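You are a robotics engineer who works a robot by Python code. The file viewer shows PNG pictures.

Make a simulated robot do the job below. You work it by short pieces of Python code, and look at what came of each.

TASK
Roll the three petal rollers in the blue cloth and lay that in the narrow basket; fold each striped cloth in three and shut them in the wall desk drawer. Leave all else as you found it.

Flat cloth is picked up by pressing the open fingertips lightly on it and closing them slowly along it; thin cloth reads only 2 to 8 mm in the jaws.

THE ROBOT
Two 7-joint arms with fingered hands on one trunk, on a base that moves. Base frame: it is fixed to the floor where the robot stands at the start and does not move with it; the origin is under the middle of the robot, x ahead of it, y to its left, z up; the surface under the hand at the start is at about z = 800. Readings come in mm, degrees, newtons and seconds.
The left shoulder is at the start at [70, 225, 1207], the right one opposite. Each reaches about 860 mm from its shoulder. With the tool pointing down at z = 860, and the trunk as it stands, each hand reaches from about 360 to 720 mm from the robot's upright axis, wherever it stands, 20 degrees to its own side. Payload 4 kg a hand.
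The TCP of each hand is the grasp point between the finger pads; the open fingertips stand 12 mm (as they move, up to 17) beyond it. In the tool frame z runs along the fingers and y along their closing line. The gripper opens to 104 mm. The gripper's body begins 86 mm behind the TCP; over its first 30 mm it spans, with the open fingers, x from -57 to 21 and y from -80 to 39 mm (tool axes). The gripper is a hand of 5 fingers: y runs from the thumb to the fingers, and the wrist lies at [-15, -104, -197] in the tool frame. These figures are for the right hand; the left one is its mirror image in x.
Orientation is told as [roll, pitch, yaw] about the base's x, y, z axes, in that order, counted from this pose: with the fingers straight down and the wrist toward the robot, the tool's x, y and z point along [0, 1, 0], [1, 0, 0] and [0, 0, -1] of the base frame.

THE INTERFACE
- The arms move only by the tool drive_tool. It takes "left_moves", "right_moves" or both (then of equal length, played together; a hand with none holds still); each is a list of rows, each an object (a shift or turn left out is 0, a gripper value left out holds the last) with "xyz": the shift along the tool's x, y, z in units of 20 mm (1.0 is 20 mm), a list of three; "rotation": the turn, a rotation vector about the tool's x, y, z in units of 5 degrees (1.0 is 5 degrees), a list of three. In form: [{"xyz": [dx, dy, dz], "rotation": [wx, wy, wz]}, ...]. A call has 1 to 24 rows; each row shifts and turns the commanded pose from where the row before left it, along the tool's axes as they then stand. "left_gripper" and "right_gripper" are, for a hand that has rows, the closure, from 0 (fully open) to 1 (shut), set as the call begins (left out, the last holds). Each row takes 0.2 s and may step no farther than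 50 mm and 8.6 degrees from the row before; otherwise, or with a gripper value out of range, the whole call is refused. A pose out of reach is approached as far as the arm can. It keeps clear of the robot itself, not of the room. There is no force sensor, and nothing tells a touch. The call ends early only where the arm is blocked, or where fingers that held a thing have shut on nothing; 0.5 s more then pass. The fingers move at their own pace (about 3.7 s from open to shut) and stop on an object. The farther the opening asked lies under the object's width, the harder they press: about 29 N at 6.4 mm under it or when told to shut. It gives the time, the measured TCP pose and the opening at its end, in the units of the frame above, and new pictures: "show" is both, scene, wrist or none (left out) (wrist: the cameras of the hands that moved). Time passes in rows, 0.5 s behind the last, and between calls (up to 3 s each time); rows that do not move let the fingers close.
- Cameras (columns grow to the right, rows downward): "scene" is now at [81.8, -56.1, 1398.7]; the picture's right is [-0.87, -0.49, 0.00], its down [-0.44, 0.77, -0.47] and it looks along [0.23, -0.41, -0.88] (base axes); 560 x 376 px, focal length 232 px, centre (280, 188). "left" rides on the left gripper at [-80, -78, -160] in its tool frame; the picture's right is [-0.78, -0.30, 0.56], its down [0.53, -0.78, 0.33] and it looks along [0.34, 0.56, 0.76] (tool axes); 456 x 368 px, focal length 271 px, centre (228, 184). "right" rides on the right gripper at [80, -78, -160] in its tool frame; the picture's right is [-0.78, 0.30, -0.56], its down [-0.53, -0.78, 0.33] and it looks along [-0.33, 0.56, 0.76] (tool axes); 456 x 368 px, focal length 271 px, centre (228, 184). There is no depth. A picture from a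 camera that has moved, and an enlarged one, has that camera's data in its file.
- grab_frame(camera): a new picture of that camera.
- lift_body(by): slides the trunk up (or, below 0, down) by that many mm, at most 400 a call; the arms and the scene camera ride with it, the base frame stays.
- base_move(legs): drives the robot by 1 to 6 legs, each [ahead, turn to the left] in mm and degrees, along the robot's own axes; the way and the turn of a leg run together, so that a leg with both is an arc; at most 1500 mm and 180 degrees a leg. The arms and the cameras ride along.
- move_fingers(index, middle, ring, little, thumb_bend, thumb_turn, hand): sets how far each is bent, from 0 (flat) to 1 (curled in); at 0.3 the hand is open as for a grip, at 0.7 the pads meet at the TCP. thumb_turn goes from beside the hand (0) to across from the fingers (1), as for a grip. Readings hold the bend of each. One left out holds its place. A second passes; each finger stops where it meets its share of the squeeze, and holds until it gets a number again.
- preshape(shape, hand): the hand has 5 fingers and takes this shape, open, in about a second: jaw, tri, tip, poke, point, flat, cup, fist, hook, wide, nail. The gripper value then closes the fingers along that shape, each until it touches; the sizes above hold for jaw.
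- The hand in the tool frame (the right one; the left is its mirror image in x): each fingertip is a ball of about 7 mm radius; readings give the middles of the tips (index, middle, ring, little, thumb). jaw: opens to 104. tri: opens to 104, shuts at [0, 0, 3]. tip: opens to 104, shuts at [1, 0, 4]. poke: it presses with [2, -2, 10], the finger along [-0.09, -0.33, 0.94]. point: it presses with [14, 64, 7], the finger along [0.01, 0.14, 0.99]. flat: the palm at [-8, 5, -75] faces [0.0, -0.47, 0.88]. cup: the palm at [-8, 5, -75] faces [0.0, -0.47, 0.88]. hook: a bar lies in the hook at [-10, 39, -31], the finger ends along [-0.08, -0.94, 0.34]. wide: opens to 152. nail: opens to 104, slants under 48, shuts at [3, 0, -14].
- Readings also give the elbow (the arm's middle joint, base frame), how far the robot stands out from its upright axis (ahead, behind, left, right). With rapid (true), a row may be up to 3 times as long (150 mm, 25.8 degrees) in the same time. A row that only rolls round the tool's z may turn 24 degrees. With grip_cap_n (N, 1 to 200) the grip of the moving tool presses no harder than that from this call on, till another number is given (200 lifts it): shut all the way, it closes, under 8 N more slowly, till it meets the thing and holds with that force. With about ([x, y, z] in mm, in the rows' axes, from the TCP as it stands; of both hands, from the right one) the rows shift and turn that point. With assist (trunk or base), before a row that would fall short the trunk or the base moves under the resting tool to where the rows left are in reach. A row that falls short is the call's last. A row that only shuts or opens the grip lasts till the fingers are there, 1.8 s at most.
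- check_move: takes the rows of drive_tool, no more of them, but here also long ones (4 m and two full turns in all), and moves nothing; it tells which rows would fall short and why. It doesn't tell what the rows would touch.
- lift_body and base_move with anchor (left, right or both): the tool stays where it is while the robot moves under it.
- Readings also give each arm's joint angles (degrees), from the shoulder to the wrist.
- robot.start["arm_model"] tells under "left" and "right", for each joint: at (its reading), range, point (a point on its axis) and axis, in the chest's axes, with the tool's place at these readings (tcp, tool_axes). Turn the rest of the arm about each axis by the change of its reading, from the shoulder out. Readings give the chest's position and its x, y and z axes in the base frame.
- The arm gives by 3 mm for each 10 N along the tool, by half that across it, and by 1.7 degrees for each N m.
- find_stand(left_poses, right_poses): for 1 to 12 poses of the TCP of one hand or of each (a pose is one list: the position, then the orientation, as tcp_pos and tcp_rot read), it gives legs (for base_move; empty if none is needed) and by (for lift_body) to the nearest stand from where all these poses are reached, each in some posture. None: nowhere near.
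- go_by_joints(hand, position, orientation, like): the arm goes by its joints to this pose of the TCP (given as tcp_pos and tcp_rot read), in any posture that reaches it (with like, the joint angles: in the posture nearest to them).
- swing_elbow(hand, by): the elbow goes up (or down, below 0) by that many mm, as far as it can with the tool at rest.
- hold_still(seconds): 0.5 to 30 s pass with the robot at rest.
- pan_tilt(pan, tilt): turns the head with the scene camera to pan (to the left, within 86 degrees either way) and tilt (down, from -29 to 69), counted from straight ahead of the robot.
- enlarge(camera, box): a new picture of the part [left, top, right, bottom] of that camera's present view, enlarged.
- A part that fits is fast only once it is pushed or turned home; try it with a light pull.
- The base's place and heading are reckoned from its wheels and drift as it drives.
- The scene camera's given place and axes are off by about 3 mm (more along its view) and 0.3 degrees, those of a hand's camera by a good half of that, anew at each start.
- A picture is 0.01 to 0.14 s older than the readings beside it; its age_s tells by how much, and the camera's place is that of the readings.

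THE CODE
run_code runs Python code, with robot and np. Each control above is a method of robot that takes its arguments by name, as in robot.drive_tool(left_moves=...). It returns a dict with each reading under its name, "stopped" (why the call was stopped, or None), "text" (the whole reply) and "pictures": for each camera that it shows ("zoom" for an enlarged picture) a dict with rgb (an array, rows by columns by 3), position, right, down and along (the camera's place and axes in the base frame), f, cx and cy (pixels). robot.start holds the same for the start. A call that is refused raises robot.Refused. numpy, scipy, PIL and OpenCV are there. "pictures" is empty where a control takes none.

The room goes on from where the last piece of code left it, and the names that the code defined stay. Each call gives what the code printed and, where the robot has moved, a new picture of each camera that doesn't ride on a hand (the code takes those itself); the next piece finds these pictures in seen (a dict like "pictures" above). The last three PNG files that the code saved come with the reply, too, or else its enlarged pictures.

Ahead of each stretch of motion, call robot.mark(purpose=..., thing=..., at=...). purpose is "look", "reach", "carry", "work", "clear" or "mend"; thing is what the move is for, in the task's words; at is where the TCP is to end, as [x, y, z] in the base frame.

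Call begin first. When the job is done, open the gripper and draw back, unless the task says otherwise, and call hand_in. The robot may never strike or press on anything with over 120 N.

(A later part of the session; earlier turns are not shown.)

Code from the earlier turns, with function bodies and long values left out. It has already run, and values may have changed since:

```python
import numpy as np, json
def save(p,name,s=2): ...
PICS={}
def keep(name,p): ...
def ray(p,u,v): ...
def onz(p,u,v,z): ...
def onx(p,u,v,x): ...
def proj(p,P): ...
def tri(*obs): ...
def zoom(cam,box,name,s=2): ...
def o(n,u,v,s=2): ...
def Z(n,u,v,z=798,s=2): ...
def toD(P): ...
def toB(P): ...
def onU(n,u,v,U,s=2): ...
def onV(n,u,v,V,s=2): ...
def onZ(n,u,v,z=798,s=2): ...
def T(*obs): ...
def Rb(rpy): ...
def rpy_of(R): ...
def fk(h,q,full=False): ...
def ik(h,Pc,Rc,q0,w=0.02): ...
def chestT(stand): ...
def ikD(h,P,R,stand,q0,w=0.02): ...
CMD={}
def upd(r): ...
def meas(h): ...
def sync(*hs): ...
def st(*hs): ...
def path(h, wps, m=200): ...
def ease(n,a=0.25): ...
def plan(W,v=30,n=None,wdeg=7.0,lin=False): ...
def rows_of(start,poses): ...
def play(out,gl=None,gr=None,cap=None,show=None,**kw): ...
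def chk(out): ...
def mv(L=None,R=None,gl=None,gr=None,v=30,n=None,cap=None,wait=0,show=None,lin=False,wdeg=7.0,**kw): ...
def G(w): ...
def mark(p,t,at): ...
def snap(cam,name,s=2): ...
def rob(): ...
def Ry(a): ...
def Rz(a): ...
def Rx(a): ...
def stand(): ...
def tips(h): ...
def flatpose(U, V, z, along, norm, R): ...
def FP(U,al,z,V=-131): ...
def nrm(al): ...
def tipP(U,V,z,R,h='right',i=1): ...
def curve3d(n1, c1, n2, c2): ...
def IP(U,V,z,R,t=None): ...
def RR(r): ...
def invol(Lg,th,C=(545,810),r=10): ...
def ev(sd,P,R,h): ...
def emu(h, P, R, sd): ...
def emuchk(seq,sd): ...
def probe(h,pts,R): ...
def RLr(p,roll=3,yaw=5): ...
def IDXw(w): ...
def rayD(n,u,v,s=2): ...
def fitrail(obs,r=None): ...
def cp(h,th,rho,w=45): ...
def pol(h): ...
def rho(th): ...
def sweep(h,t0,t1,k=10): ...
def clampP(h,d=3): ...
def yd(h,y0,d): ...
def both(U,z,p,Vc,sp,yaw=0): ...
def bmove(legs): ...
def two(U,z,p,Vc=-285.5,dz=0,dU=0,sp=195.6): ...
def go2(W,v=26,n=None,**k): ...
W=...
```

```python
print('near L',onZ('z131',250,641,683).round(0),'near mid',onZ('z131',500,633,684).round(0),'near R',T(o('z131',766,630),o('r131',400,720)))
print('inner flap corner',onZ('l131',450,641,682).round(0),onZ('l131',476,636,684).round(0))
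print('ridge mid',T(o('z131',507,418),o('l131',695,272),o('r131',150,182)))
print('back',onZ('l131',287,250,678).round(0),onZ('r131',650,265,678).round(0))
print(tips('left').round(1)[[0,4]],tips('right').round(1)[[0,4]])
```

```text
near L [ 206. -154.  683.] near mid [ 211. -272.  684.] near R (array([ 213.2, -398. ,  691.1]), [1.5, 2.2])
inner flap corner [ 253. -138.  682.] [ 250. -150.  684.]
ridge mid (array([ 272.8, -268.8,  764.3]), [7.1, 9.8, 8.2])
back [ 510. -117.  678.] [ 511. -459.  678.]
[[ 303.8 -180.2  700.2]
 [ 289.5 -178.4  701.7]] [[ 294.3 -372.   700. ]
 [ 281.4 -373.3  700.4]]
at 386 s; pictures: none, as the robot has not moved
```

```python
print('green BR',T(o('l127',392,170),o('z105',907,523)),T(o('l127',392,170),o('r127',357,21)),T(o('l127',392,170),o('r127',357,21),o('z105',907,523)))
print('green FR',T(o('l127',401,204),o('z105',872,608)),T(o('l127',401,204),o('r127',318,41)))
print('green BL',T(o('r116',383,720),o('r123',397,719)),T(o('r114',415,566),o('r116',383,720)))
for U in (765,775,785): print('red BL in z124',onU('z124',236,258,U).round(0),' l125',onU('l125',398,605,U).round(0))
print(T(o('z124',236,258),o('l125',398,605)))
from PIL import Image
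for n in ('l97',):
    im=Image.fromarray(PICS[n]['rgb']).crop((0,40,140,150)).resize((980,770),Image.LANCZOS); im.save('c97.png')
```

```text
green BR (array([ 773.3, -174.7,  992.9]), [0.6, 1.4]) (array([ 824.1, -167.2,  968. ]), [1.6, 1.7]) (array([ 784.1, -175.6,  988.4]), [2.0, 2.7, 2.6])
green FR (array([ 751. , -162.7,  973.1]), [0.1, 0.3]) (array([ 777.7, -157.9,  957.3]), [0.3, 0.3])
green BL (array([769.1,  54.8, 996.5]), [0.2, 0.3]) (array([ 760.5,   60.9, 1008.4]), [0.2, 0.3])
red BL in z124 [ 765.  348. 1067.]  l125 [ 765.  353. 1105.]
red BL in z124 [ 775.  355. 1061.]  l125 [ 775.  359. 1098.]
red BL in z124 [ 785.  362. 1055.]  l125 [ 785.  364. 1090.]
(array([ 892.5,  429.3, 1000.3]), [10.3, 20.3])
at 386 s; pictures: c97.png
```

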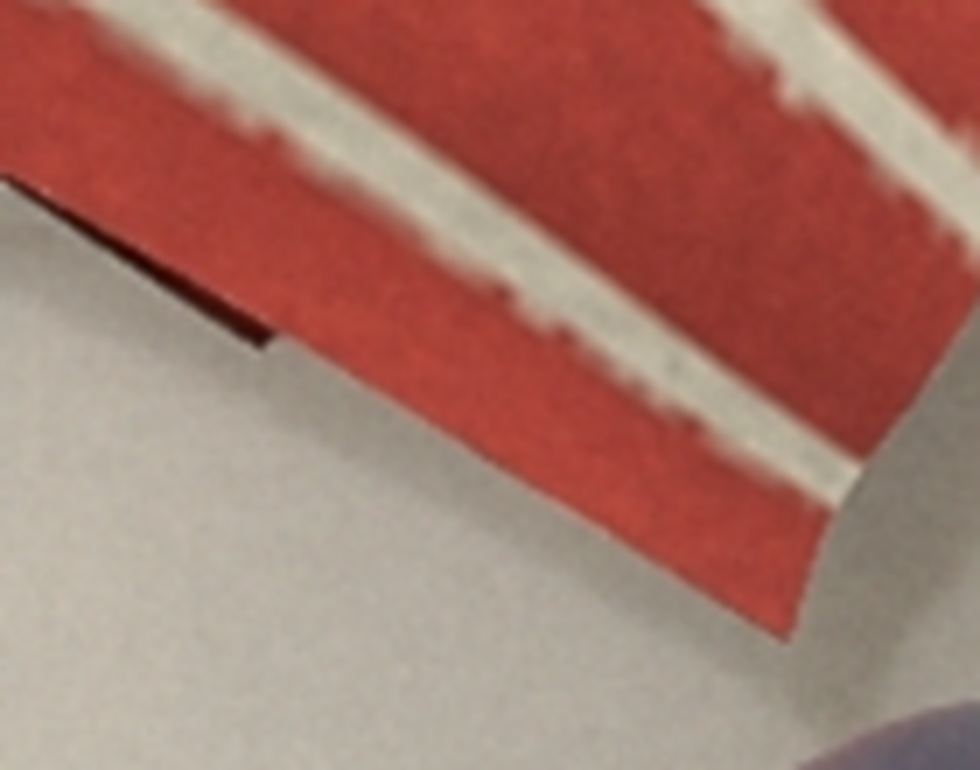

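```python
mark('clear','red striped cloth',[300,-277,790])
go2([two(298,700,0,-277,dU=4)],n=5,gl=G(22),gr=G(22))
go2([two(312,701,-3,-277,dU=3),two(318,712,-8,-278,dU=2),two(305,750,-8,-280),two(290,790,-8,-285)],v=16)
st('left'); st('right'); zoom('scene',[220,215,400,336],'z132'); snap('left','l132'); snap('right','r132')
```

```text
rows 5
rows 10
left P [ 290.5 -186.8  790. ] rpy [-3.1 -8.3 -4.5] err [0.5 0.4 0. ] w 20.8 q [ 34.  27. -73. 111.  -2. -76.  73.] elb [ 60.1 142.8 960. ]
t 390.2 stopped None chest [-177.  -218.9 1207.9]
right P [ 290.4 -382.   790.2] rpy [ 2.8 -8.1  4.5] err [0.4 0.8 0.2] w 24.6 q [ 37.  53. -77. 120.   4. -62.  80.] elb [  34.4 -691.8 1040. ]
t 390.2 stopped None chest [-177.  -218.9 1207.9]
at 390 s; pictures: scene, z132.png, l132.png, r132.png
```

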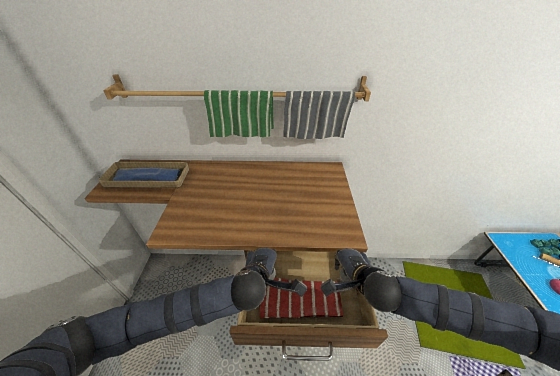

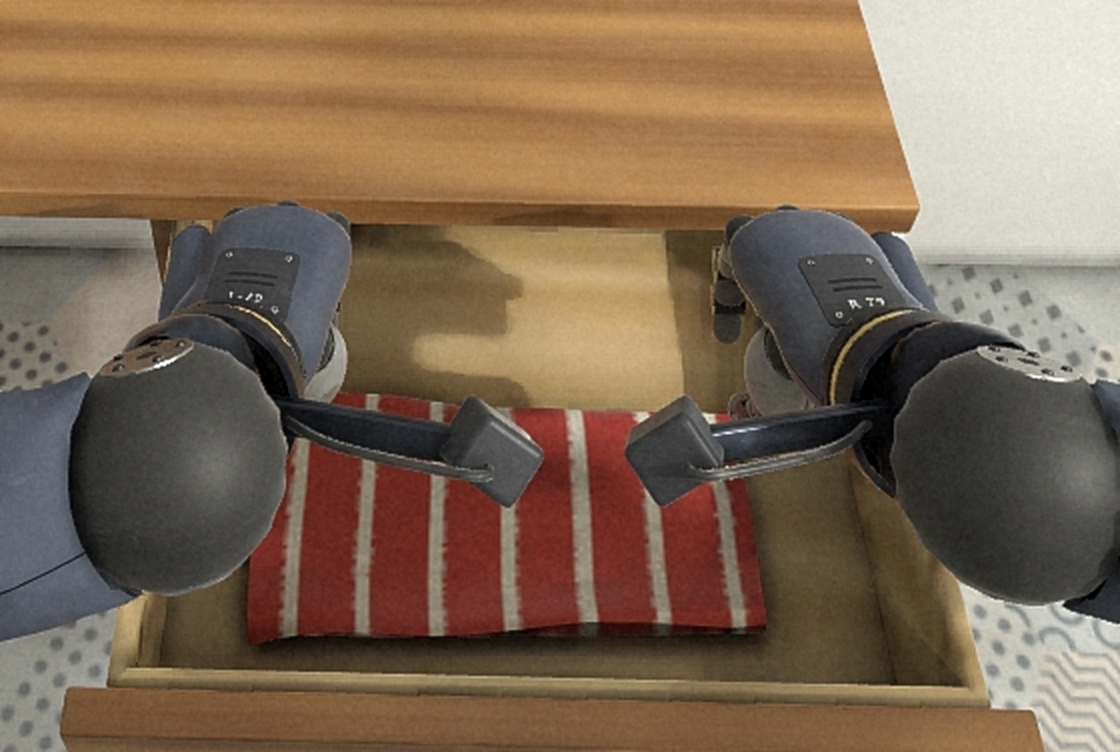

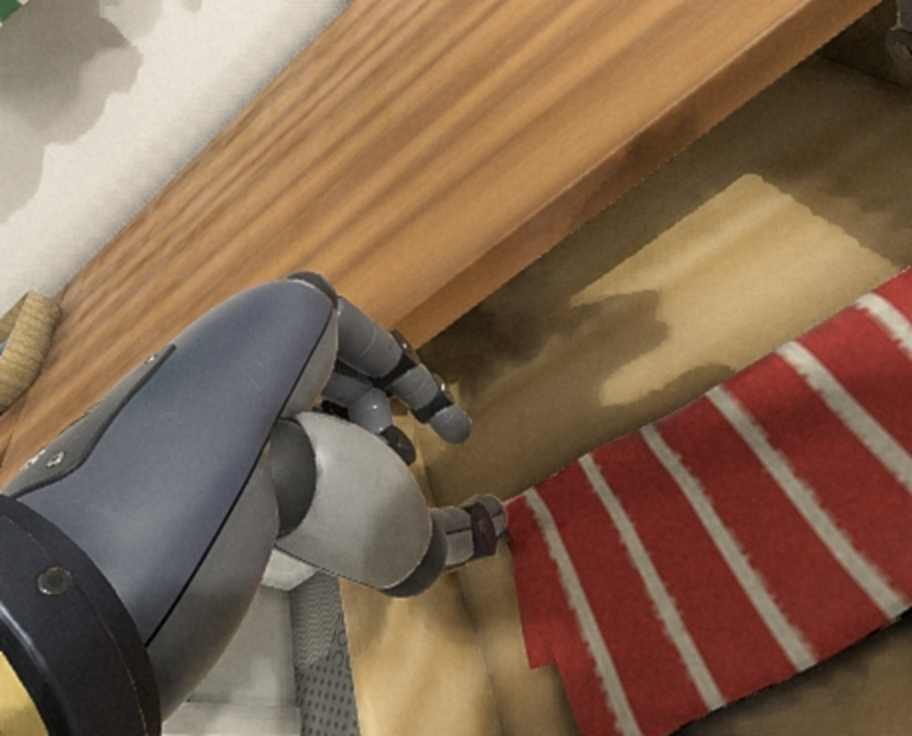

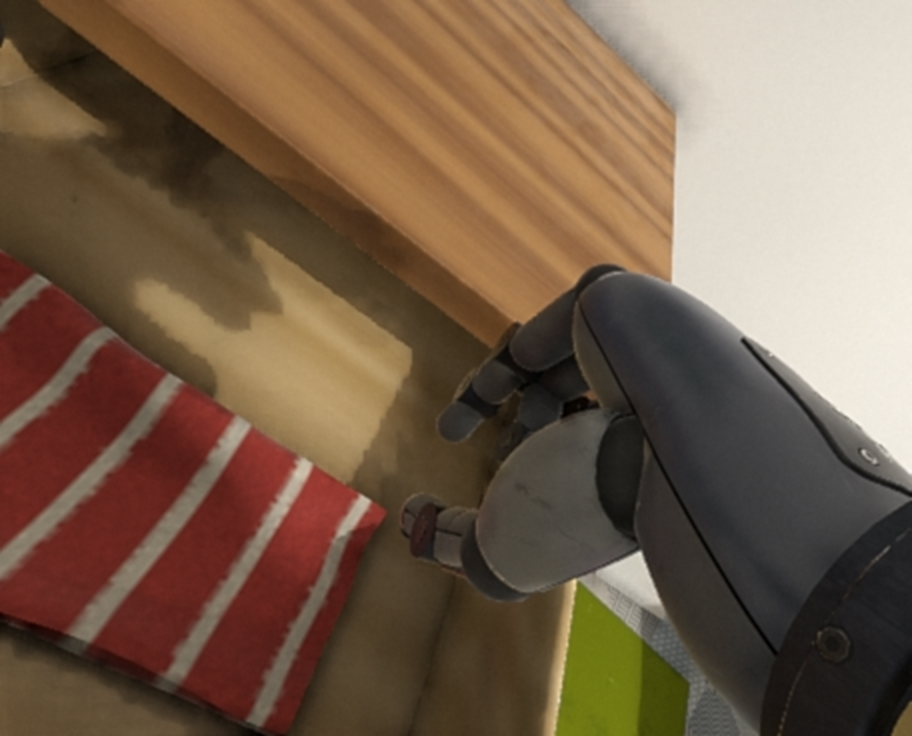

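```python
zoom('left',[235,228,335,368],'l133'); zoom('right',[100,225,230,368],'r133')
for n,p,z in [('l132',(530,668),682),('l132',(505,503),686),('l132',(720,387),688),('r132',(387,512),683),('r132',(372,528),686),('r132',(285,736),686),('z132',(575,409),688),('z132',(370,393),688),('z132',(250,641),684),('z132',(510,632),688),('z132',(766,630),686)]:
    print(n,p,onZ(n,*p,z).round(0))
```

```text
l132 (530, 668) [ 254. -137.  682.]
l132 (505, 503) [ 331. -158.  686.]
l132 (720, 387) [ 321. -282.  688.]
r132 (387, 512) [ 321. -405.  683.]
r132 (372, 528) [ 308. -400.  686.]
r132 (285, 736) [ 214. -402.  686.]
z132 (575, 409) [ 320. -317.  688.]
z132 (370, 393) [ 327. -208.  688.]
z132 (250, 641) [ 206. -154.  684.]
z132 (510, 632) [ 211. -277.  688.]
z132 (766, 630) [ 214. -398.  686.]
at 390 s; pictures: l133.png, r133.png
```

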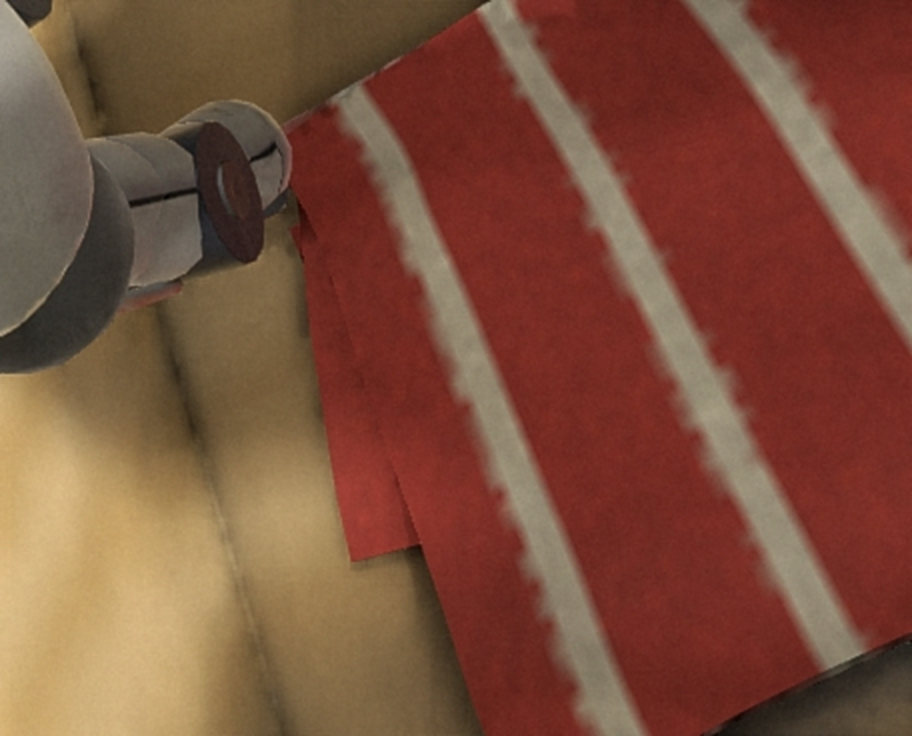

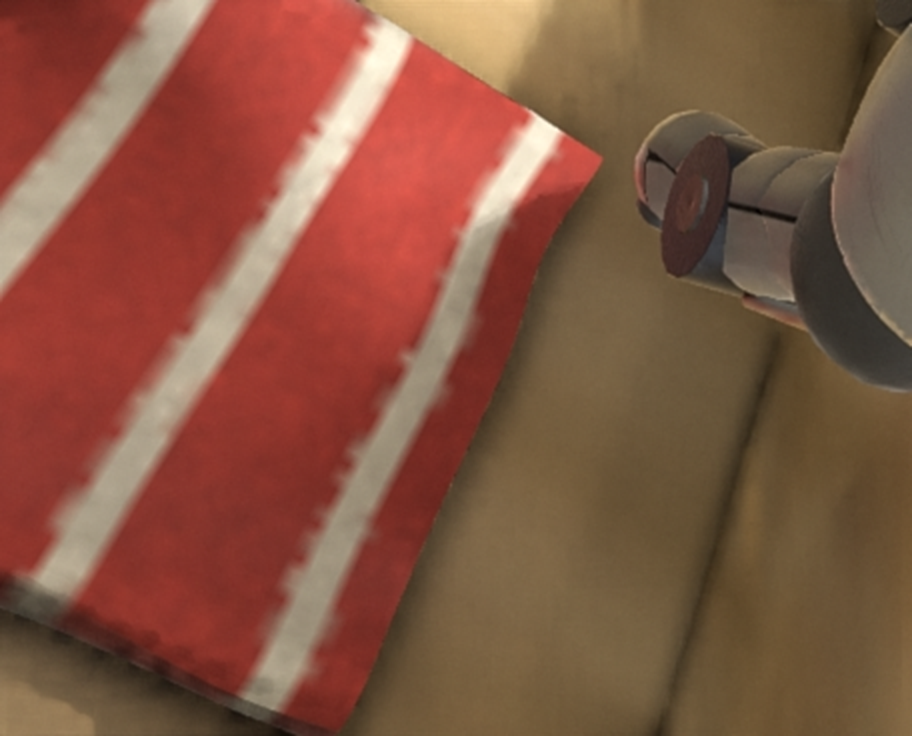

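```python
rr=Rx(10)@Rb([0,27,0]); t22=IDXw(24)
mark('mend','red striped cloth',IP(226,-147,684,rr,t22))
a35,b35=RLr(-35)
wl=[(np.array([300,-150,880.]),RLr(-8)[0]),(np.array([400,-40,980.]),RLr(-18)[0]),(np.array([470,0,1080.]),RLr(-30)[0])]
wr=[(np.array([275,-370,795.]),Rx(4)@Rb([0,0,4])),(np.array([255,-250,770.]),Rx(8)@Rb([0,18,2])),(IP(263,-146,725,rr,t22),rr),(IP(263,-144,700,rr,t22),rr)]
out=plan({'left':wl,'right':wr},v=34); t=chk(out)['text']; print(len(out['left']),t[:300])
def campos(h,P,R): return P+R@np.array([80 if h=='right' else -80,-78,-160])
def wrist(h,P,R): return P+R@np.array([-15 if h=='right' else 15,-104,-197])
for x,y in zip(out['left'],out['right']):
    print(y[0].round(),round(np.linalg.norm(campos('left',*x)-campos('right',*y))),round(np.linalg.norm(x[0]-campos('right',*y))),end=' | ')
print(robot.check_move(right_moves=rows_of(CMD['right'],out['right'][::2]+[(IP(263,-144,684,rr,t22),rr),(IP(226,-147,684,rr,t22),rr)]),left_moves=rows_of(CMD['left'],out['left'][::2]+[out['left'][-1]]*2))['text'][:200])
```

```text
16 every row is in reach
left fingertips at the last pose, as now bent (base frame): [[447.0, -199.0, 1085.0], [412.0, -167.0, 1119.0], [414.0, -150.0, 1122.0], [416.0, -138.0, 1127.0], [417.0, -183.0, 1067.0]]
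right fingertips at the last pose, as now bent (base frame): [[181.0, -237.0, 700.0], [177.0
[ 286. -380.  792.] 69 224 | [ 278. -374.  794.] 70 218 | [ 272. -363.  795.] 73 205 | [ 267. -346.  793.] 83 189 | [ 263. -325.  789.] 95 175 | [ 260. -303.  783.] 107 168 | [ 258. -280.  778.] 121 169 | [ 256. -258.  772.] 135 176 | [ 254. -236.  767.] 151 187 | [ 252. -211.  762.] 167 196 | [ 250. -185.  756.] 184 205 | [ 248. -164.  750.] 205 220 | [ 248. -150.  741.] 231 241 | [ 248. -147.  731.] 256 266 | [ 248. -146.  718.] 279 288 | [ 248. -146.  712.] 292 300 | every row is in reach
left fingertips at the last pose, as now bent (base frame): [[447.0, -199.0, 1085.0], [412.0, -167.0, 1119.0], [414.0, -150.0, 1122.0], [416.0, -138.0, 1127.0], [417.0, -184.0, 1
at 390 s; pictures: scene
```

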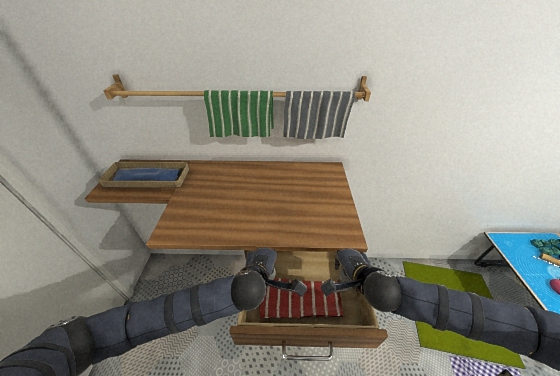

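```python
play(out,gl=G(45)); st('left'); st('right'); print(tips('right').round(1)[[0,4]])
snap('right','r134'); zoom('scene',[220,215,400,336],'z134')
```

```text
left P [ 470.7    1.  1079.2] rpy [ -3.6 -29.9  -3.5] err [ 0.7  1.  -0.8] w 43.5 q [ 57.  50. -50. 111.  28. -60.  52.] elb [  81.6  252.  1097. ]
t 393.7 stopped None chest [-176.9 -218.6 1207.4]
right P [ 247.5 -145.1  711.7] rpy [11.1 26.8  5.1] err [-0.2  1.   0.1] w 24.6 q [ 44.  11. -79.  82.  39. -72.  72.] elb [ 126.1 -482.4  973. ]
t 393.7 stopped None chest [-176.9 -218.6 1207.4]
[[ 261.3 -143.2  700.4]
 [ 228.9 -145.8  718. ]]
at 394 s; pictures: scene, r134.png, z134.png
```

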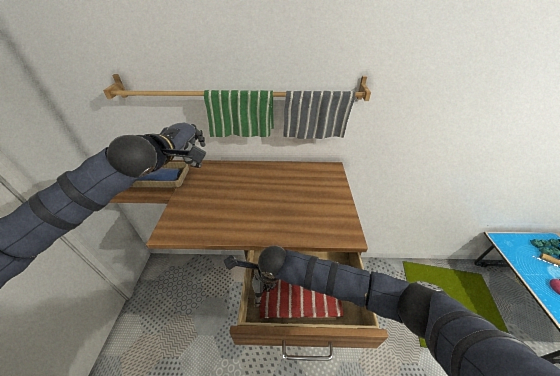

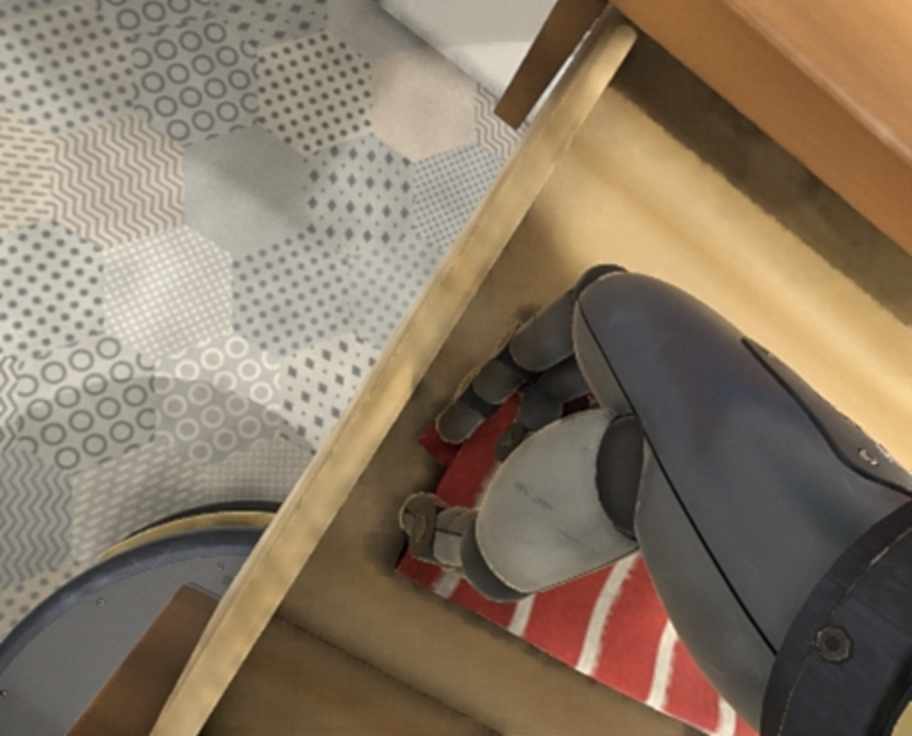

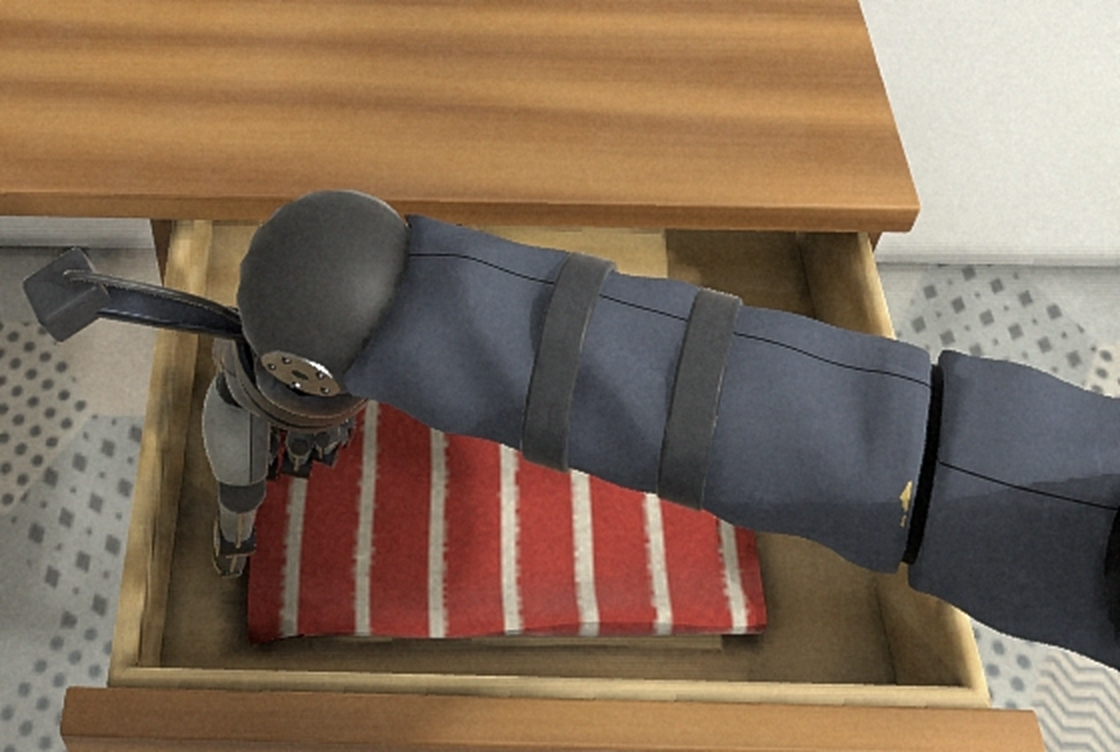

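```python
print(T(o('r134',419,441),o('l132',530,668)),onZ('r134',419,441,679).round(1),onZ('r134',445,467,684).round(1))
mv(R=[(IP(263,-145,683,rr,t22),rr)],n=4); st('right'); print(tips('right').round(1)[[0,4]])
zoom('right',[170,170,290,300],'r135')
```

```text
(array([ 252.3, -137.7,  684.5]), [1.2, 1.2]) [ 251.4 -138.3  679. ] [ 248.  -152.1  684. ]
right P [ 249.2 -145.   697.7] rpy [11.3 26.4  5.1] err [1.6 2.1 3.1] w 24.3 q [ 43.  10. -79.  80.  38. -70.  71.] elb [ 122.3 -478.7  969. ]
t 394.9 stopped None chest [-177.4 -218.9 1207.5]
[[ 261.3 -142.7  688.4]
 [ 230.6 -145.7  703.8]]
at 395 s; pictures: scene, r135.png
```

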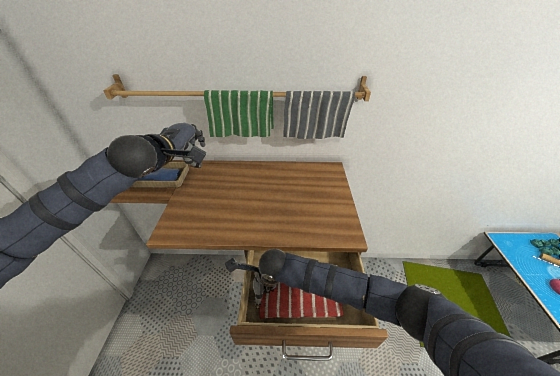

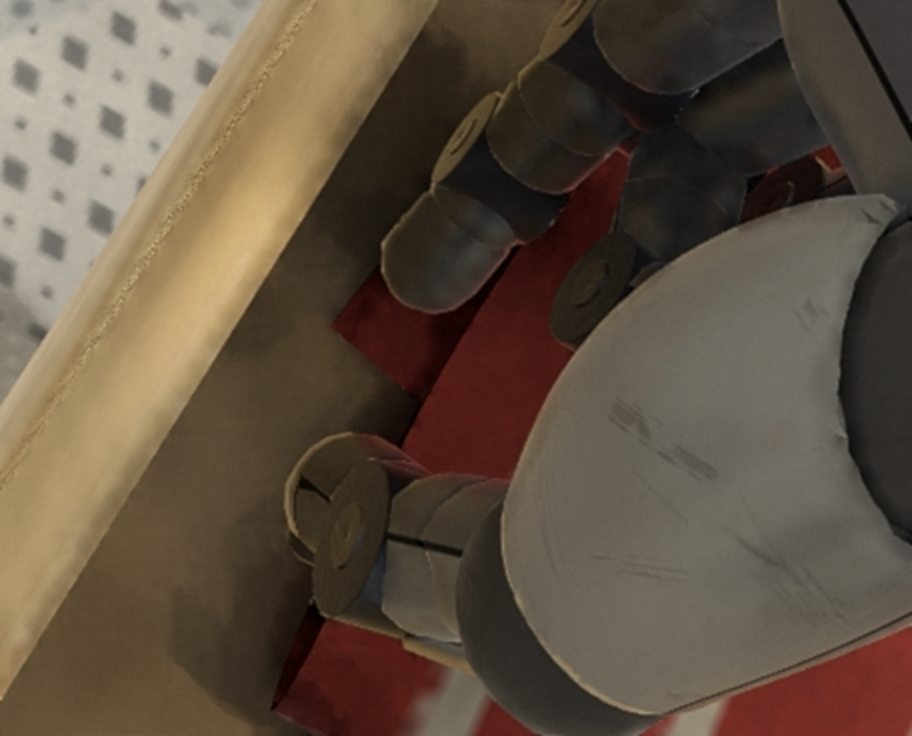

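```python
mv(R=[(IP(258,-146,685.5,rr,t22),rr),(IP(225,-148,685.5,rr,t22),rr)],n=7); st('right'); print(tips('right').round(1)[[0,4]])
zoom('right',[150,140,330,320],'r136'); zoom('scene',[220,215,400,336],'z136')
```

```text
right P [ 212.6 -147.8  701.1] rpy [11.3 26.2  5.1] err [2.9 2.2 4. ] w 22.4 q [ 40.  13. -80.  88.  34. -72.  76.] elb [ 109.1 -493.3  960. ]
t 396.6 stopped None chest [-177.5 -218.8 1207.5]
[[ 226.5 -145.4  689. ]
 [ 194.  -148.5  707.2]]
at 397 s; pictures: scene, r136.png, z136.png
```

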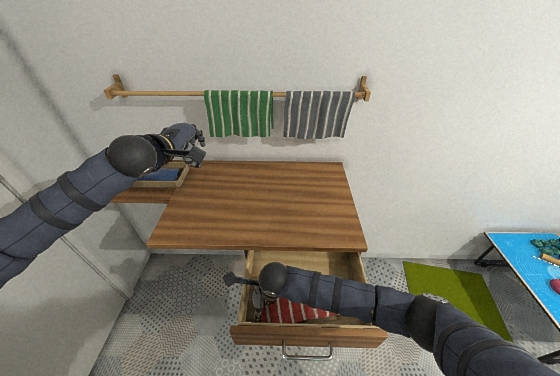

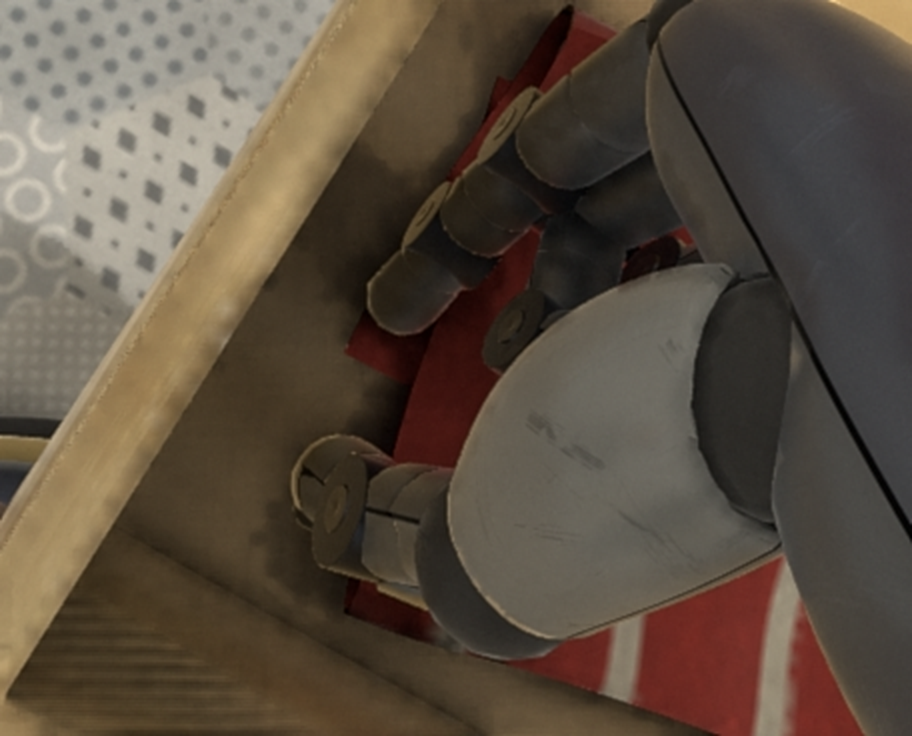

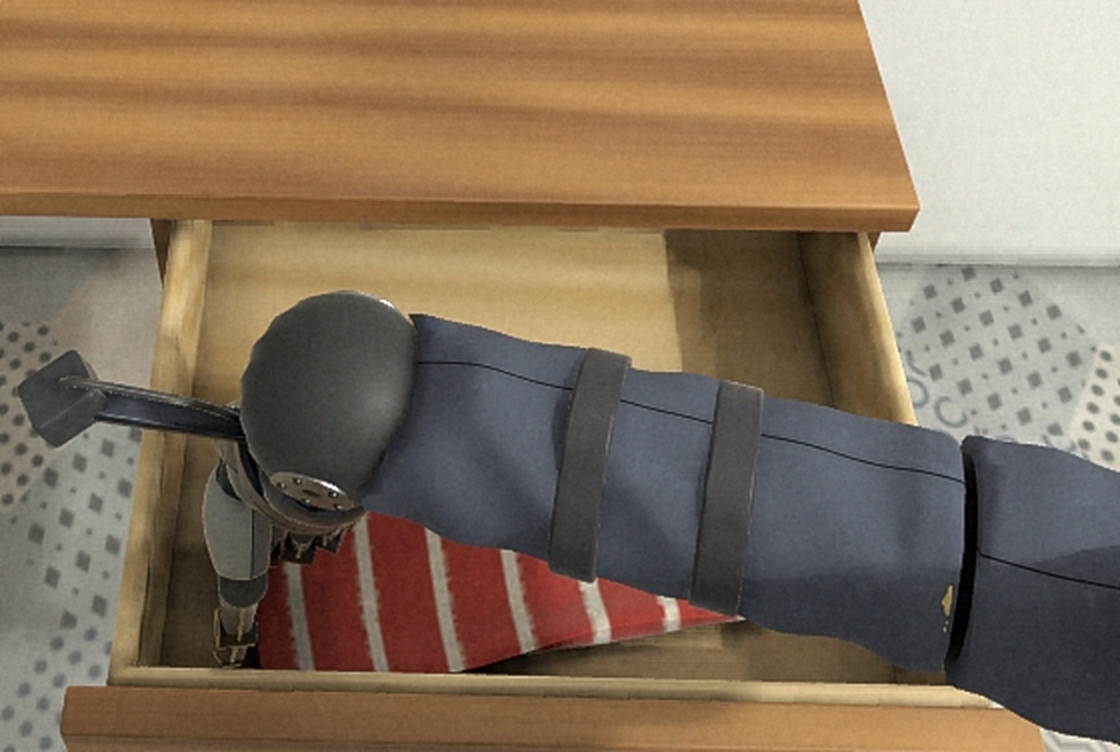

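```python
for p,z in [((347,612),683),((362,582),690),((347,350),682),((410,384),686),((570,8),690),((498,77),682),((700,730),688),((395,455),688)]:
    print(p,onZ('r136',*p,z).round(0))
for p in [(745,620),(470,668),(600,642)]: print(onZ('z136',*p,688).round(0))
snap('right','r137')
```

```text
(347, 612) [ 174. -169.  683.]
(362, 582) [ 181. -166.  690.]
(347, 350) [ 215. -143.  682.]
(410, 384) [ 216. -156.  686.]
(570, 8) [ 293. -144.  690.]
(498, 77) [ 276. -141.  682.]
(700, 730) [ 188. -241.  688.]
(395, 455) [ 203. -160.  688.]
[ 217. -389.  688.]
[ 194. -257.  688.]
[ 207. -319.  688.]
at 397 s; pictures: r137.png
```

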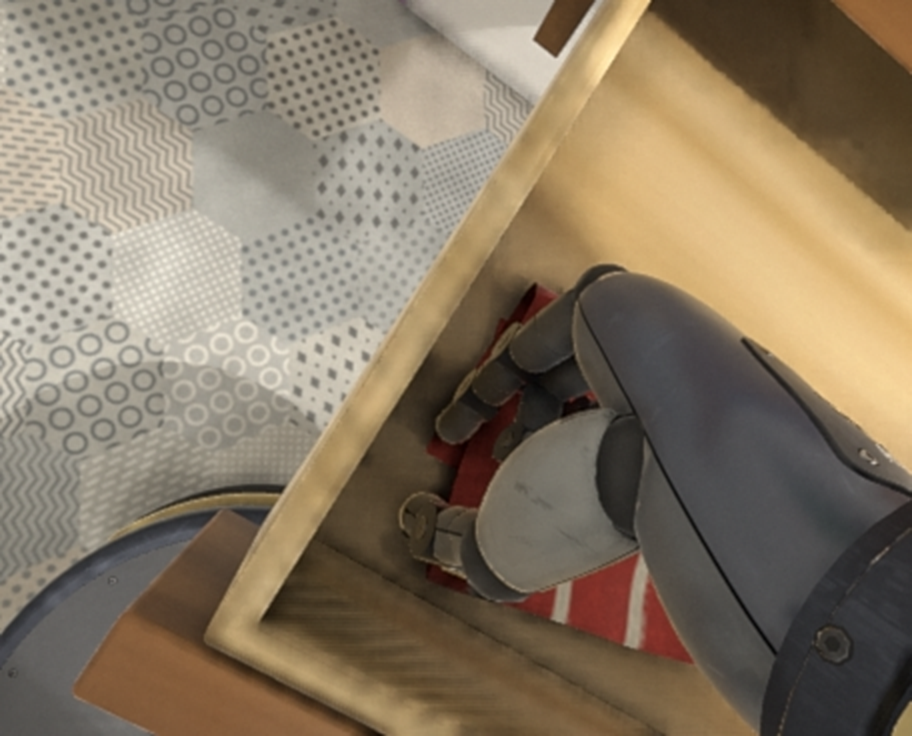

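```python
mark('mend','red striped cloth',IP(282,-196,690,rr,t22))
mv(R=[(IP(226,-150,702,rr,t22),rr),(IP(230,-176,704,rr,t22),rr),(IP(232,-180,690,rr,t22),rr)],n=5)
print(tips('right').round(1)[0])
mv(R=[(IP(282,-197,690,rr,t22),rr)],n=7); st('right'); print(tips('right').round(1)[0])
snap('right','r138'); zoom('scene',[220,215,400,336],'z138')
```

```text
[ 230.9 -178.7  690.6]
right P [ 267.3 -198.3  702.4] rpy [11.1 26.7  5.1] err [0.6 0.7 0.8] w 24.6 q [ 43.  18. -77.  84.  41. -69.  67.] elb [ 120.4 -521.1  977. ]
t 399.9 stopped None chest [-177.1 -218.6 1207.1]
[ 281.1 -196.   690.1]
at 400 s; pictures: scene, r138.png, z138.png
```

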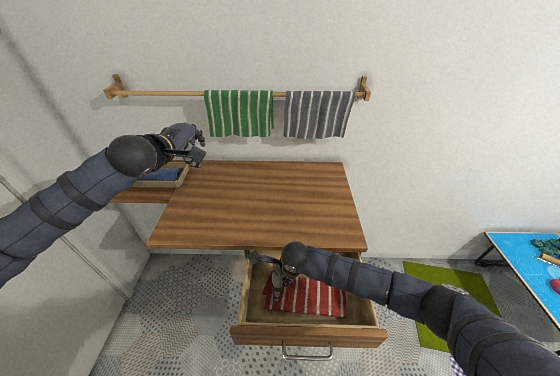

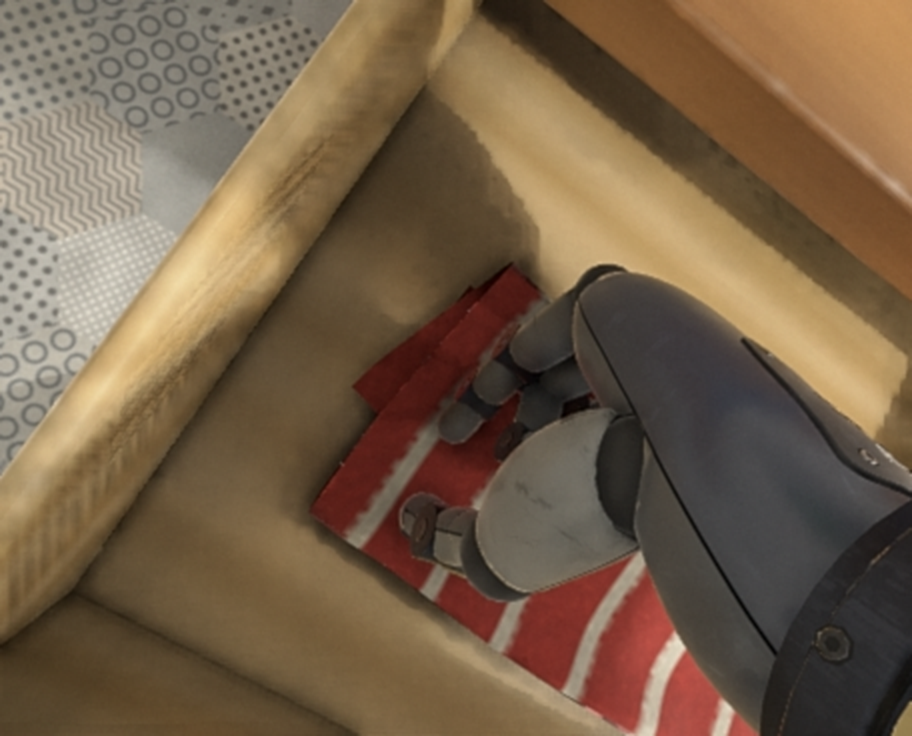

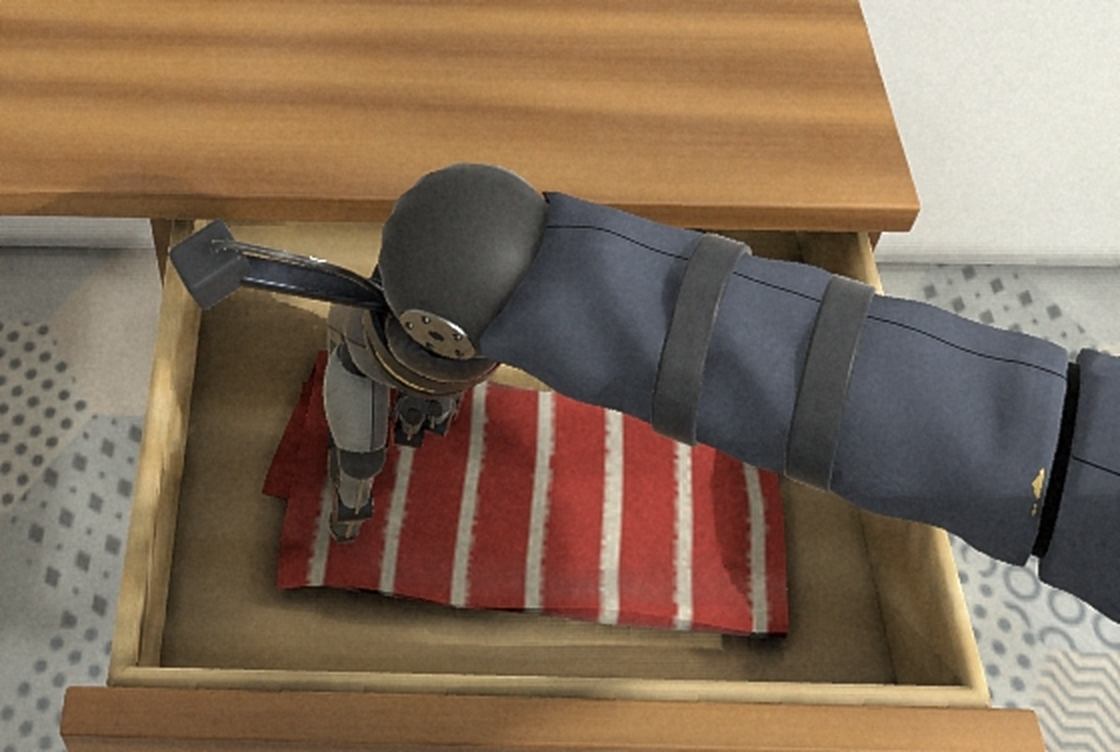

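```python
for nm,p,q in [('near L',(311,513),(277,586)),('inner',(353,386),(263,490)),('far L',(513,264),(319,352)),('cross',(377,414),(287,499))]:
    print(nm,T(o('r138',*p),o('z138',*q)),onZ('r138',*p,684).round(0))
print('hem',onZ('r138',472,287,682).round(0),'near R',onZ('z138',788,636,684).round(0),'far mid',onZ('z138',546,391,689).round(0),'near mid',onZ('z138',535,611,686).round(0))
```

```text
near L (array([ 229. , -166.5,  689. ]), [2.0, 1.4]) [ 228. -168.  684.]
inner (array([ 275.4, -155.5,  686.9]), [0.9, 0.6]) [ 276. -156.  684.]
far L (array([ 344.9, -180.9,  698.6]), [1.1, 0.7]) [ 351. -184.  684.]
cross (array([ 271.1, -168.2,  687.4]), [1.3, 0.9]) [ 271. -169.  684.]
hem [ 334. -175.  682.] near R [ 212. -408.  684.] far mid [ 329. -302.  689.] near mid [ 221. -289.  686.]
at 400 s; pictures: none, as the robot has not moved
```

```python
def Ry_(yaw,p=2,roll=6): return Rz(yaw)@Rx(roll)@Rb([0,p,0])
r1=Ry_(18); r2=Ry_(36)
def midP(U,V,z,R): return np.array([U,V,z],float)-R@np.array([0,0,3.5])
mark('mend','red striped cloth',[240,-169,691])
mv(R=[(np.array([266,-192,712.]),Rx(9)@Rb([0,18,6])),(midP(261,-170,704,r1),r1)],gr=G(34),n=6)
mv(R=[(midP(261,-170,686.8,r1),r1)],n=3); st('right'); print(tips('right').round(1)[[0,4]])
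zoom('right',[140,140,330,320],'r139')
```

```text
right P [ 263.8 -169.   693.7] rpy [ 6.1  1.6 18.1] err [2.5 1.3 3.4] w 35.1 q [ 39.  19. -86.  92.   9. -59.  72.] elb [ 100.5 -525.6  961. ]
t 403.2 stopped None chest [-177.8 -219.  1207.7]
[[ 286.  -161.4  688.8]
 [ 239.4 -176.9  691.3]]
at 403 s; pictures: scene, r139.png
```

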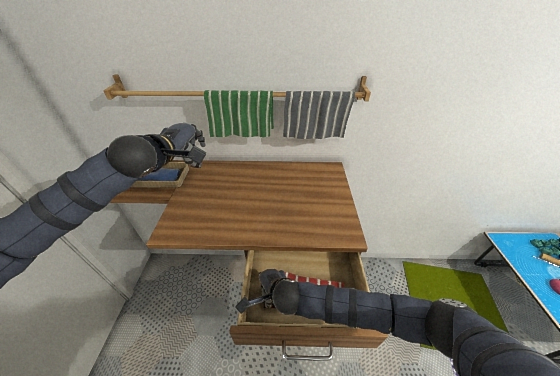

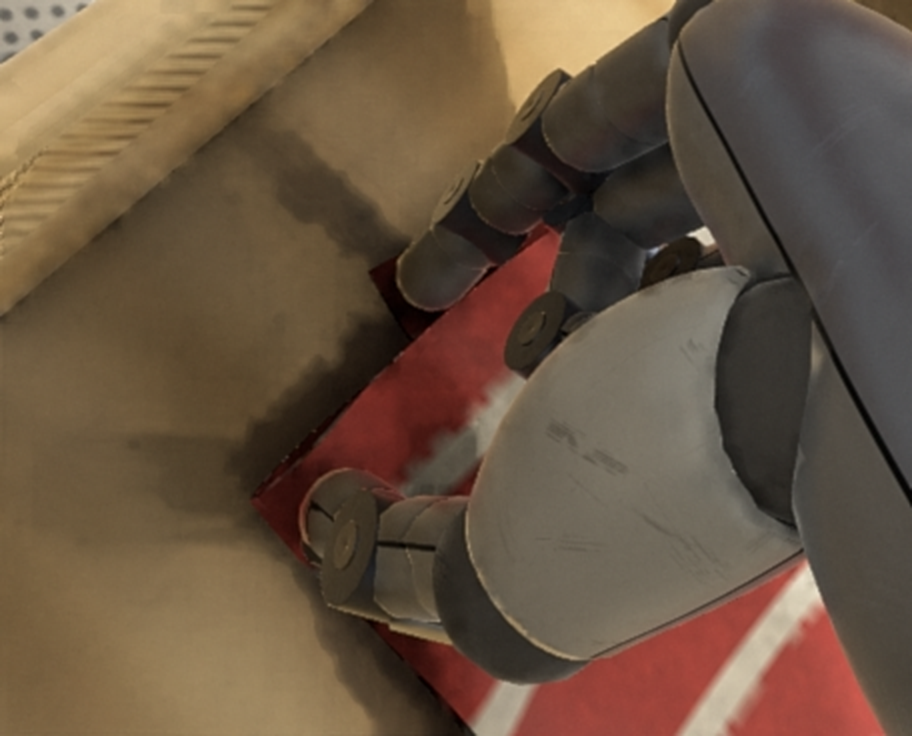

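```python
r1=Ry_(18,-1.5); r2=Ry_(35,-2.5)
mv(R=[(midP(261,-170,686.8,r1),r1)],n=1)
mv(R=[(midP(241,-170,687,r2),r2)],gr=G(9),n=5,wait=1); st('right'); print(tips('right').round(1)[[0,4]])
zoom('right',[140,110,360,330],'r140'); snap('right','r141')
```

```text
right P [ 243.  -169.9  692.8] rpy [ 6.  -2.5 34.8] err [1.9 0.4 2.3] w 7.0 q [ 42.  24. -92.  95.  10. -46.  64.] elb [ 106.  -552.7  976.9]
t 405.6 stopped None chest [-177.5 -218.9 1207.5]
[[ 249.1 -163.7  689.9]
 [ 236.7 -173.4  690.8]]
at 406 s; pictures: scene, r140.png, r141.png
```

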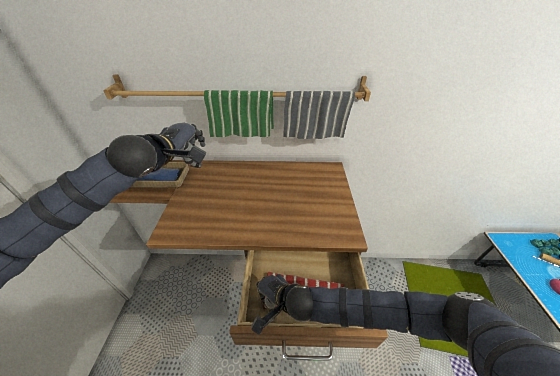

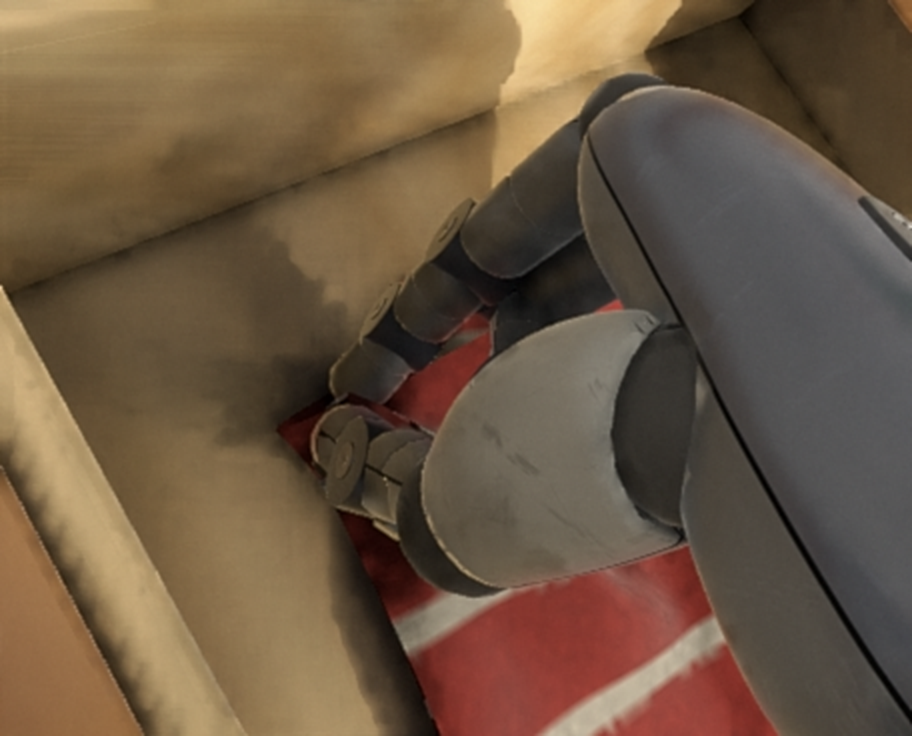

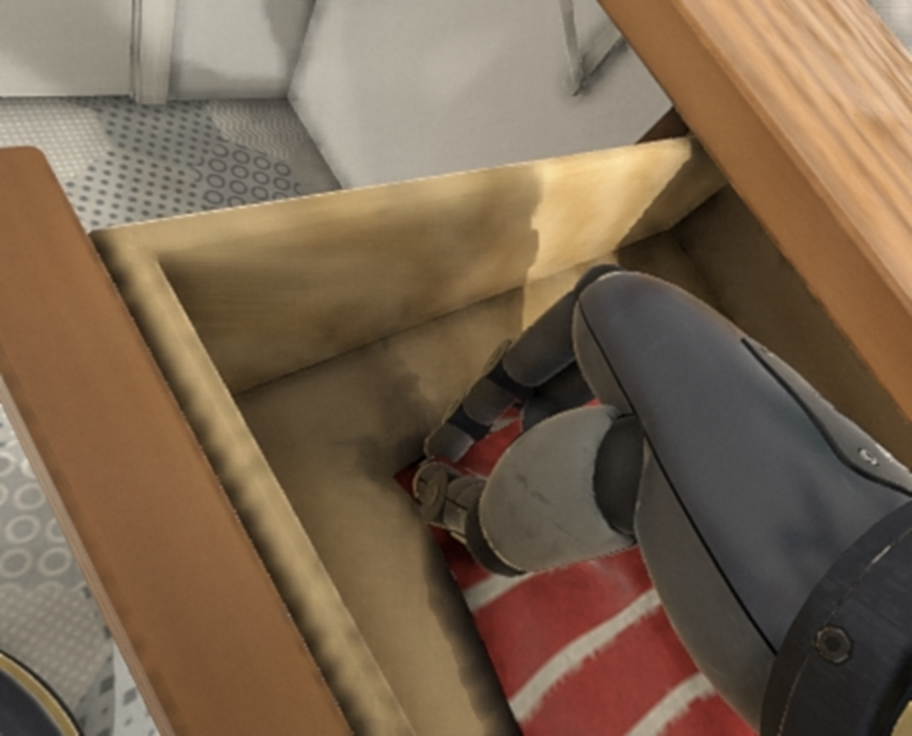

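```python
mark('clear','red striped cloth',[290,-240,830])
mv(R=[(midP(243,-170,696,r2),r2)],n=2)
mv(R=[(midP(248,-173,725,Ry_(28,0)),Ry_(28,0)),(np.array([262,-200,775.]),Ry_(12,0,4)),(np.array([285,-260,825.]),RLr(-3)[1])],gr=G(45),v=20)
st('right'); snap('right','r142'); zoom('scene',[220,215,400,336],'z142')
```

```text
right P [ 285.9 -259.3  825.3] rpy [ 3.  -3.2  4.8] err [0.9 0.7 0.3] w 42.9 q [ 47.  32. -81. 117.  13. -81.  80.] elb [ 113.3 -598.7 1013. ]
t 409.7 stopped None chest [-177.  -218.7 1207.5]
at 410 s; pictures: scene, r142.png, z142.png
```

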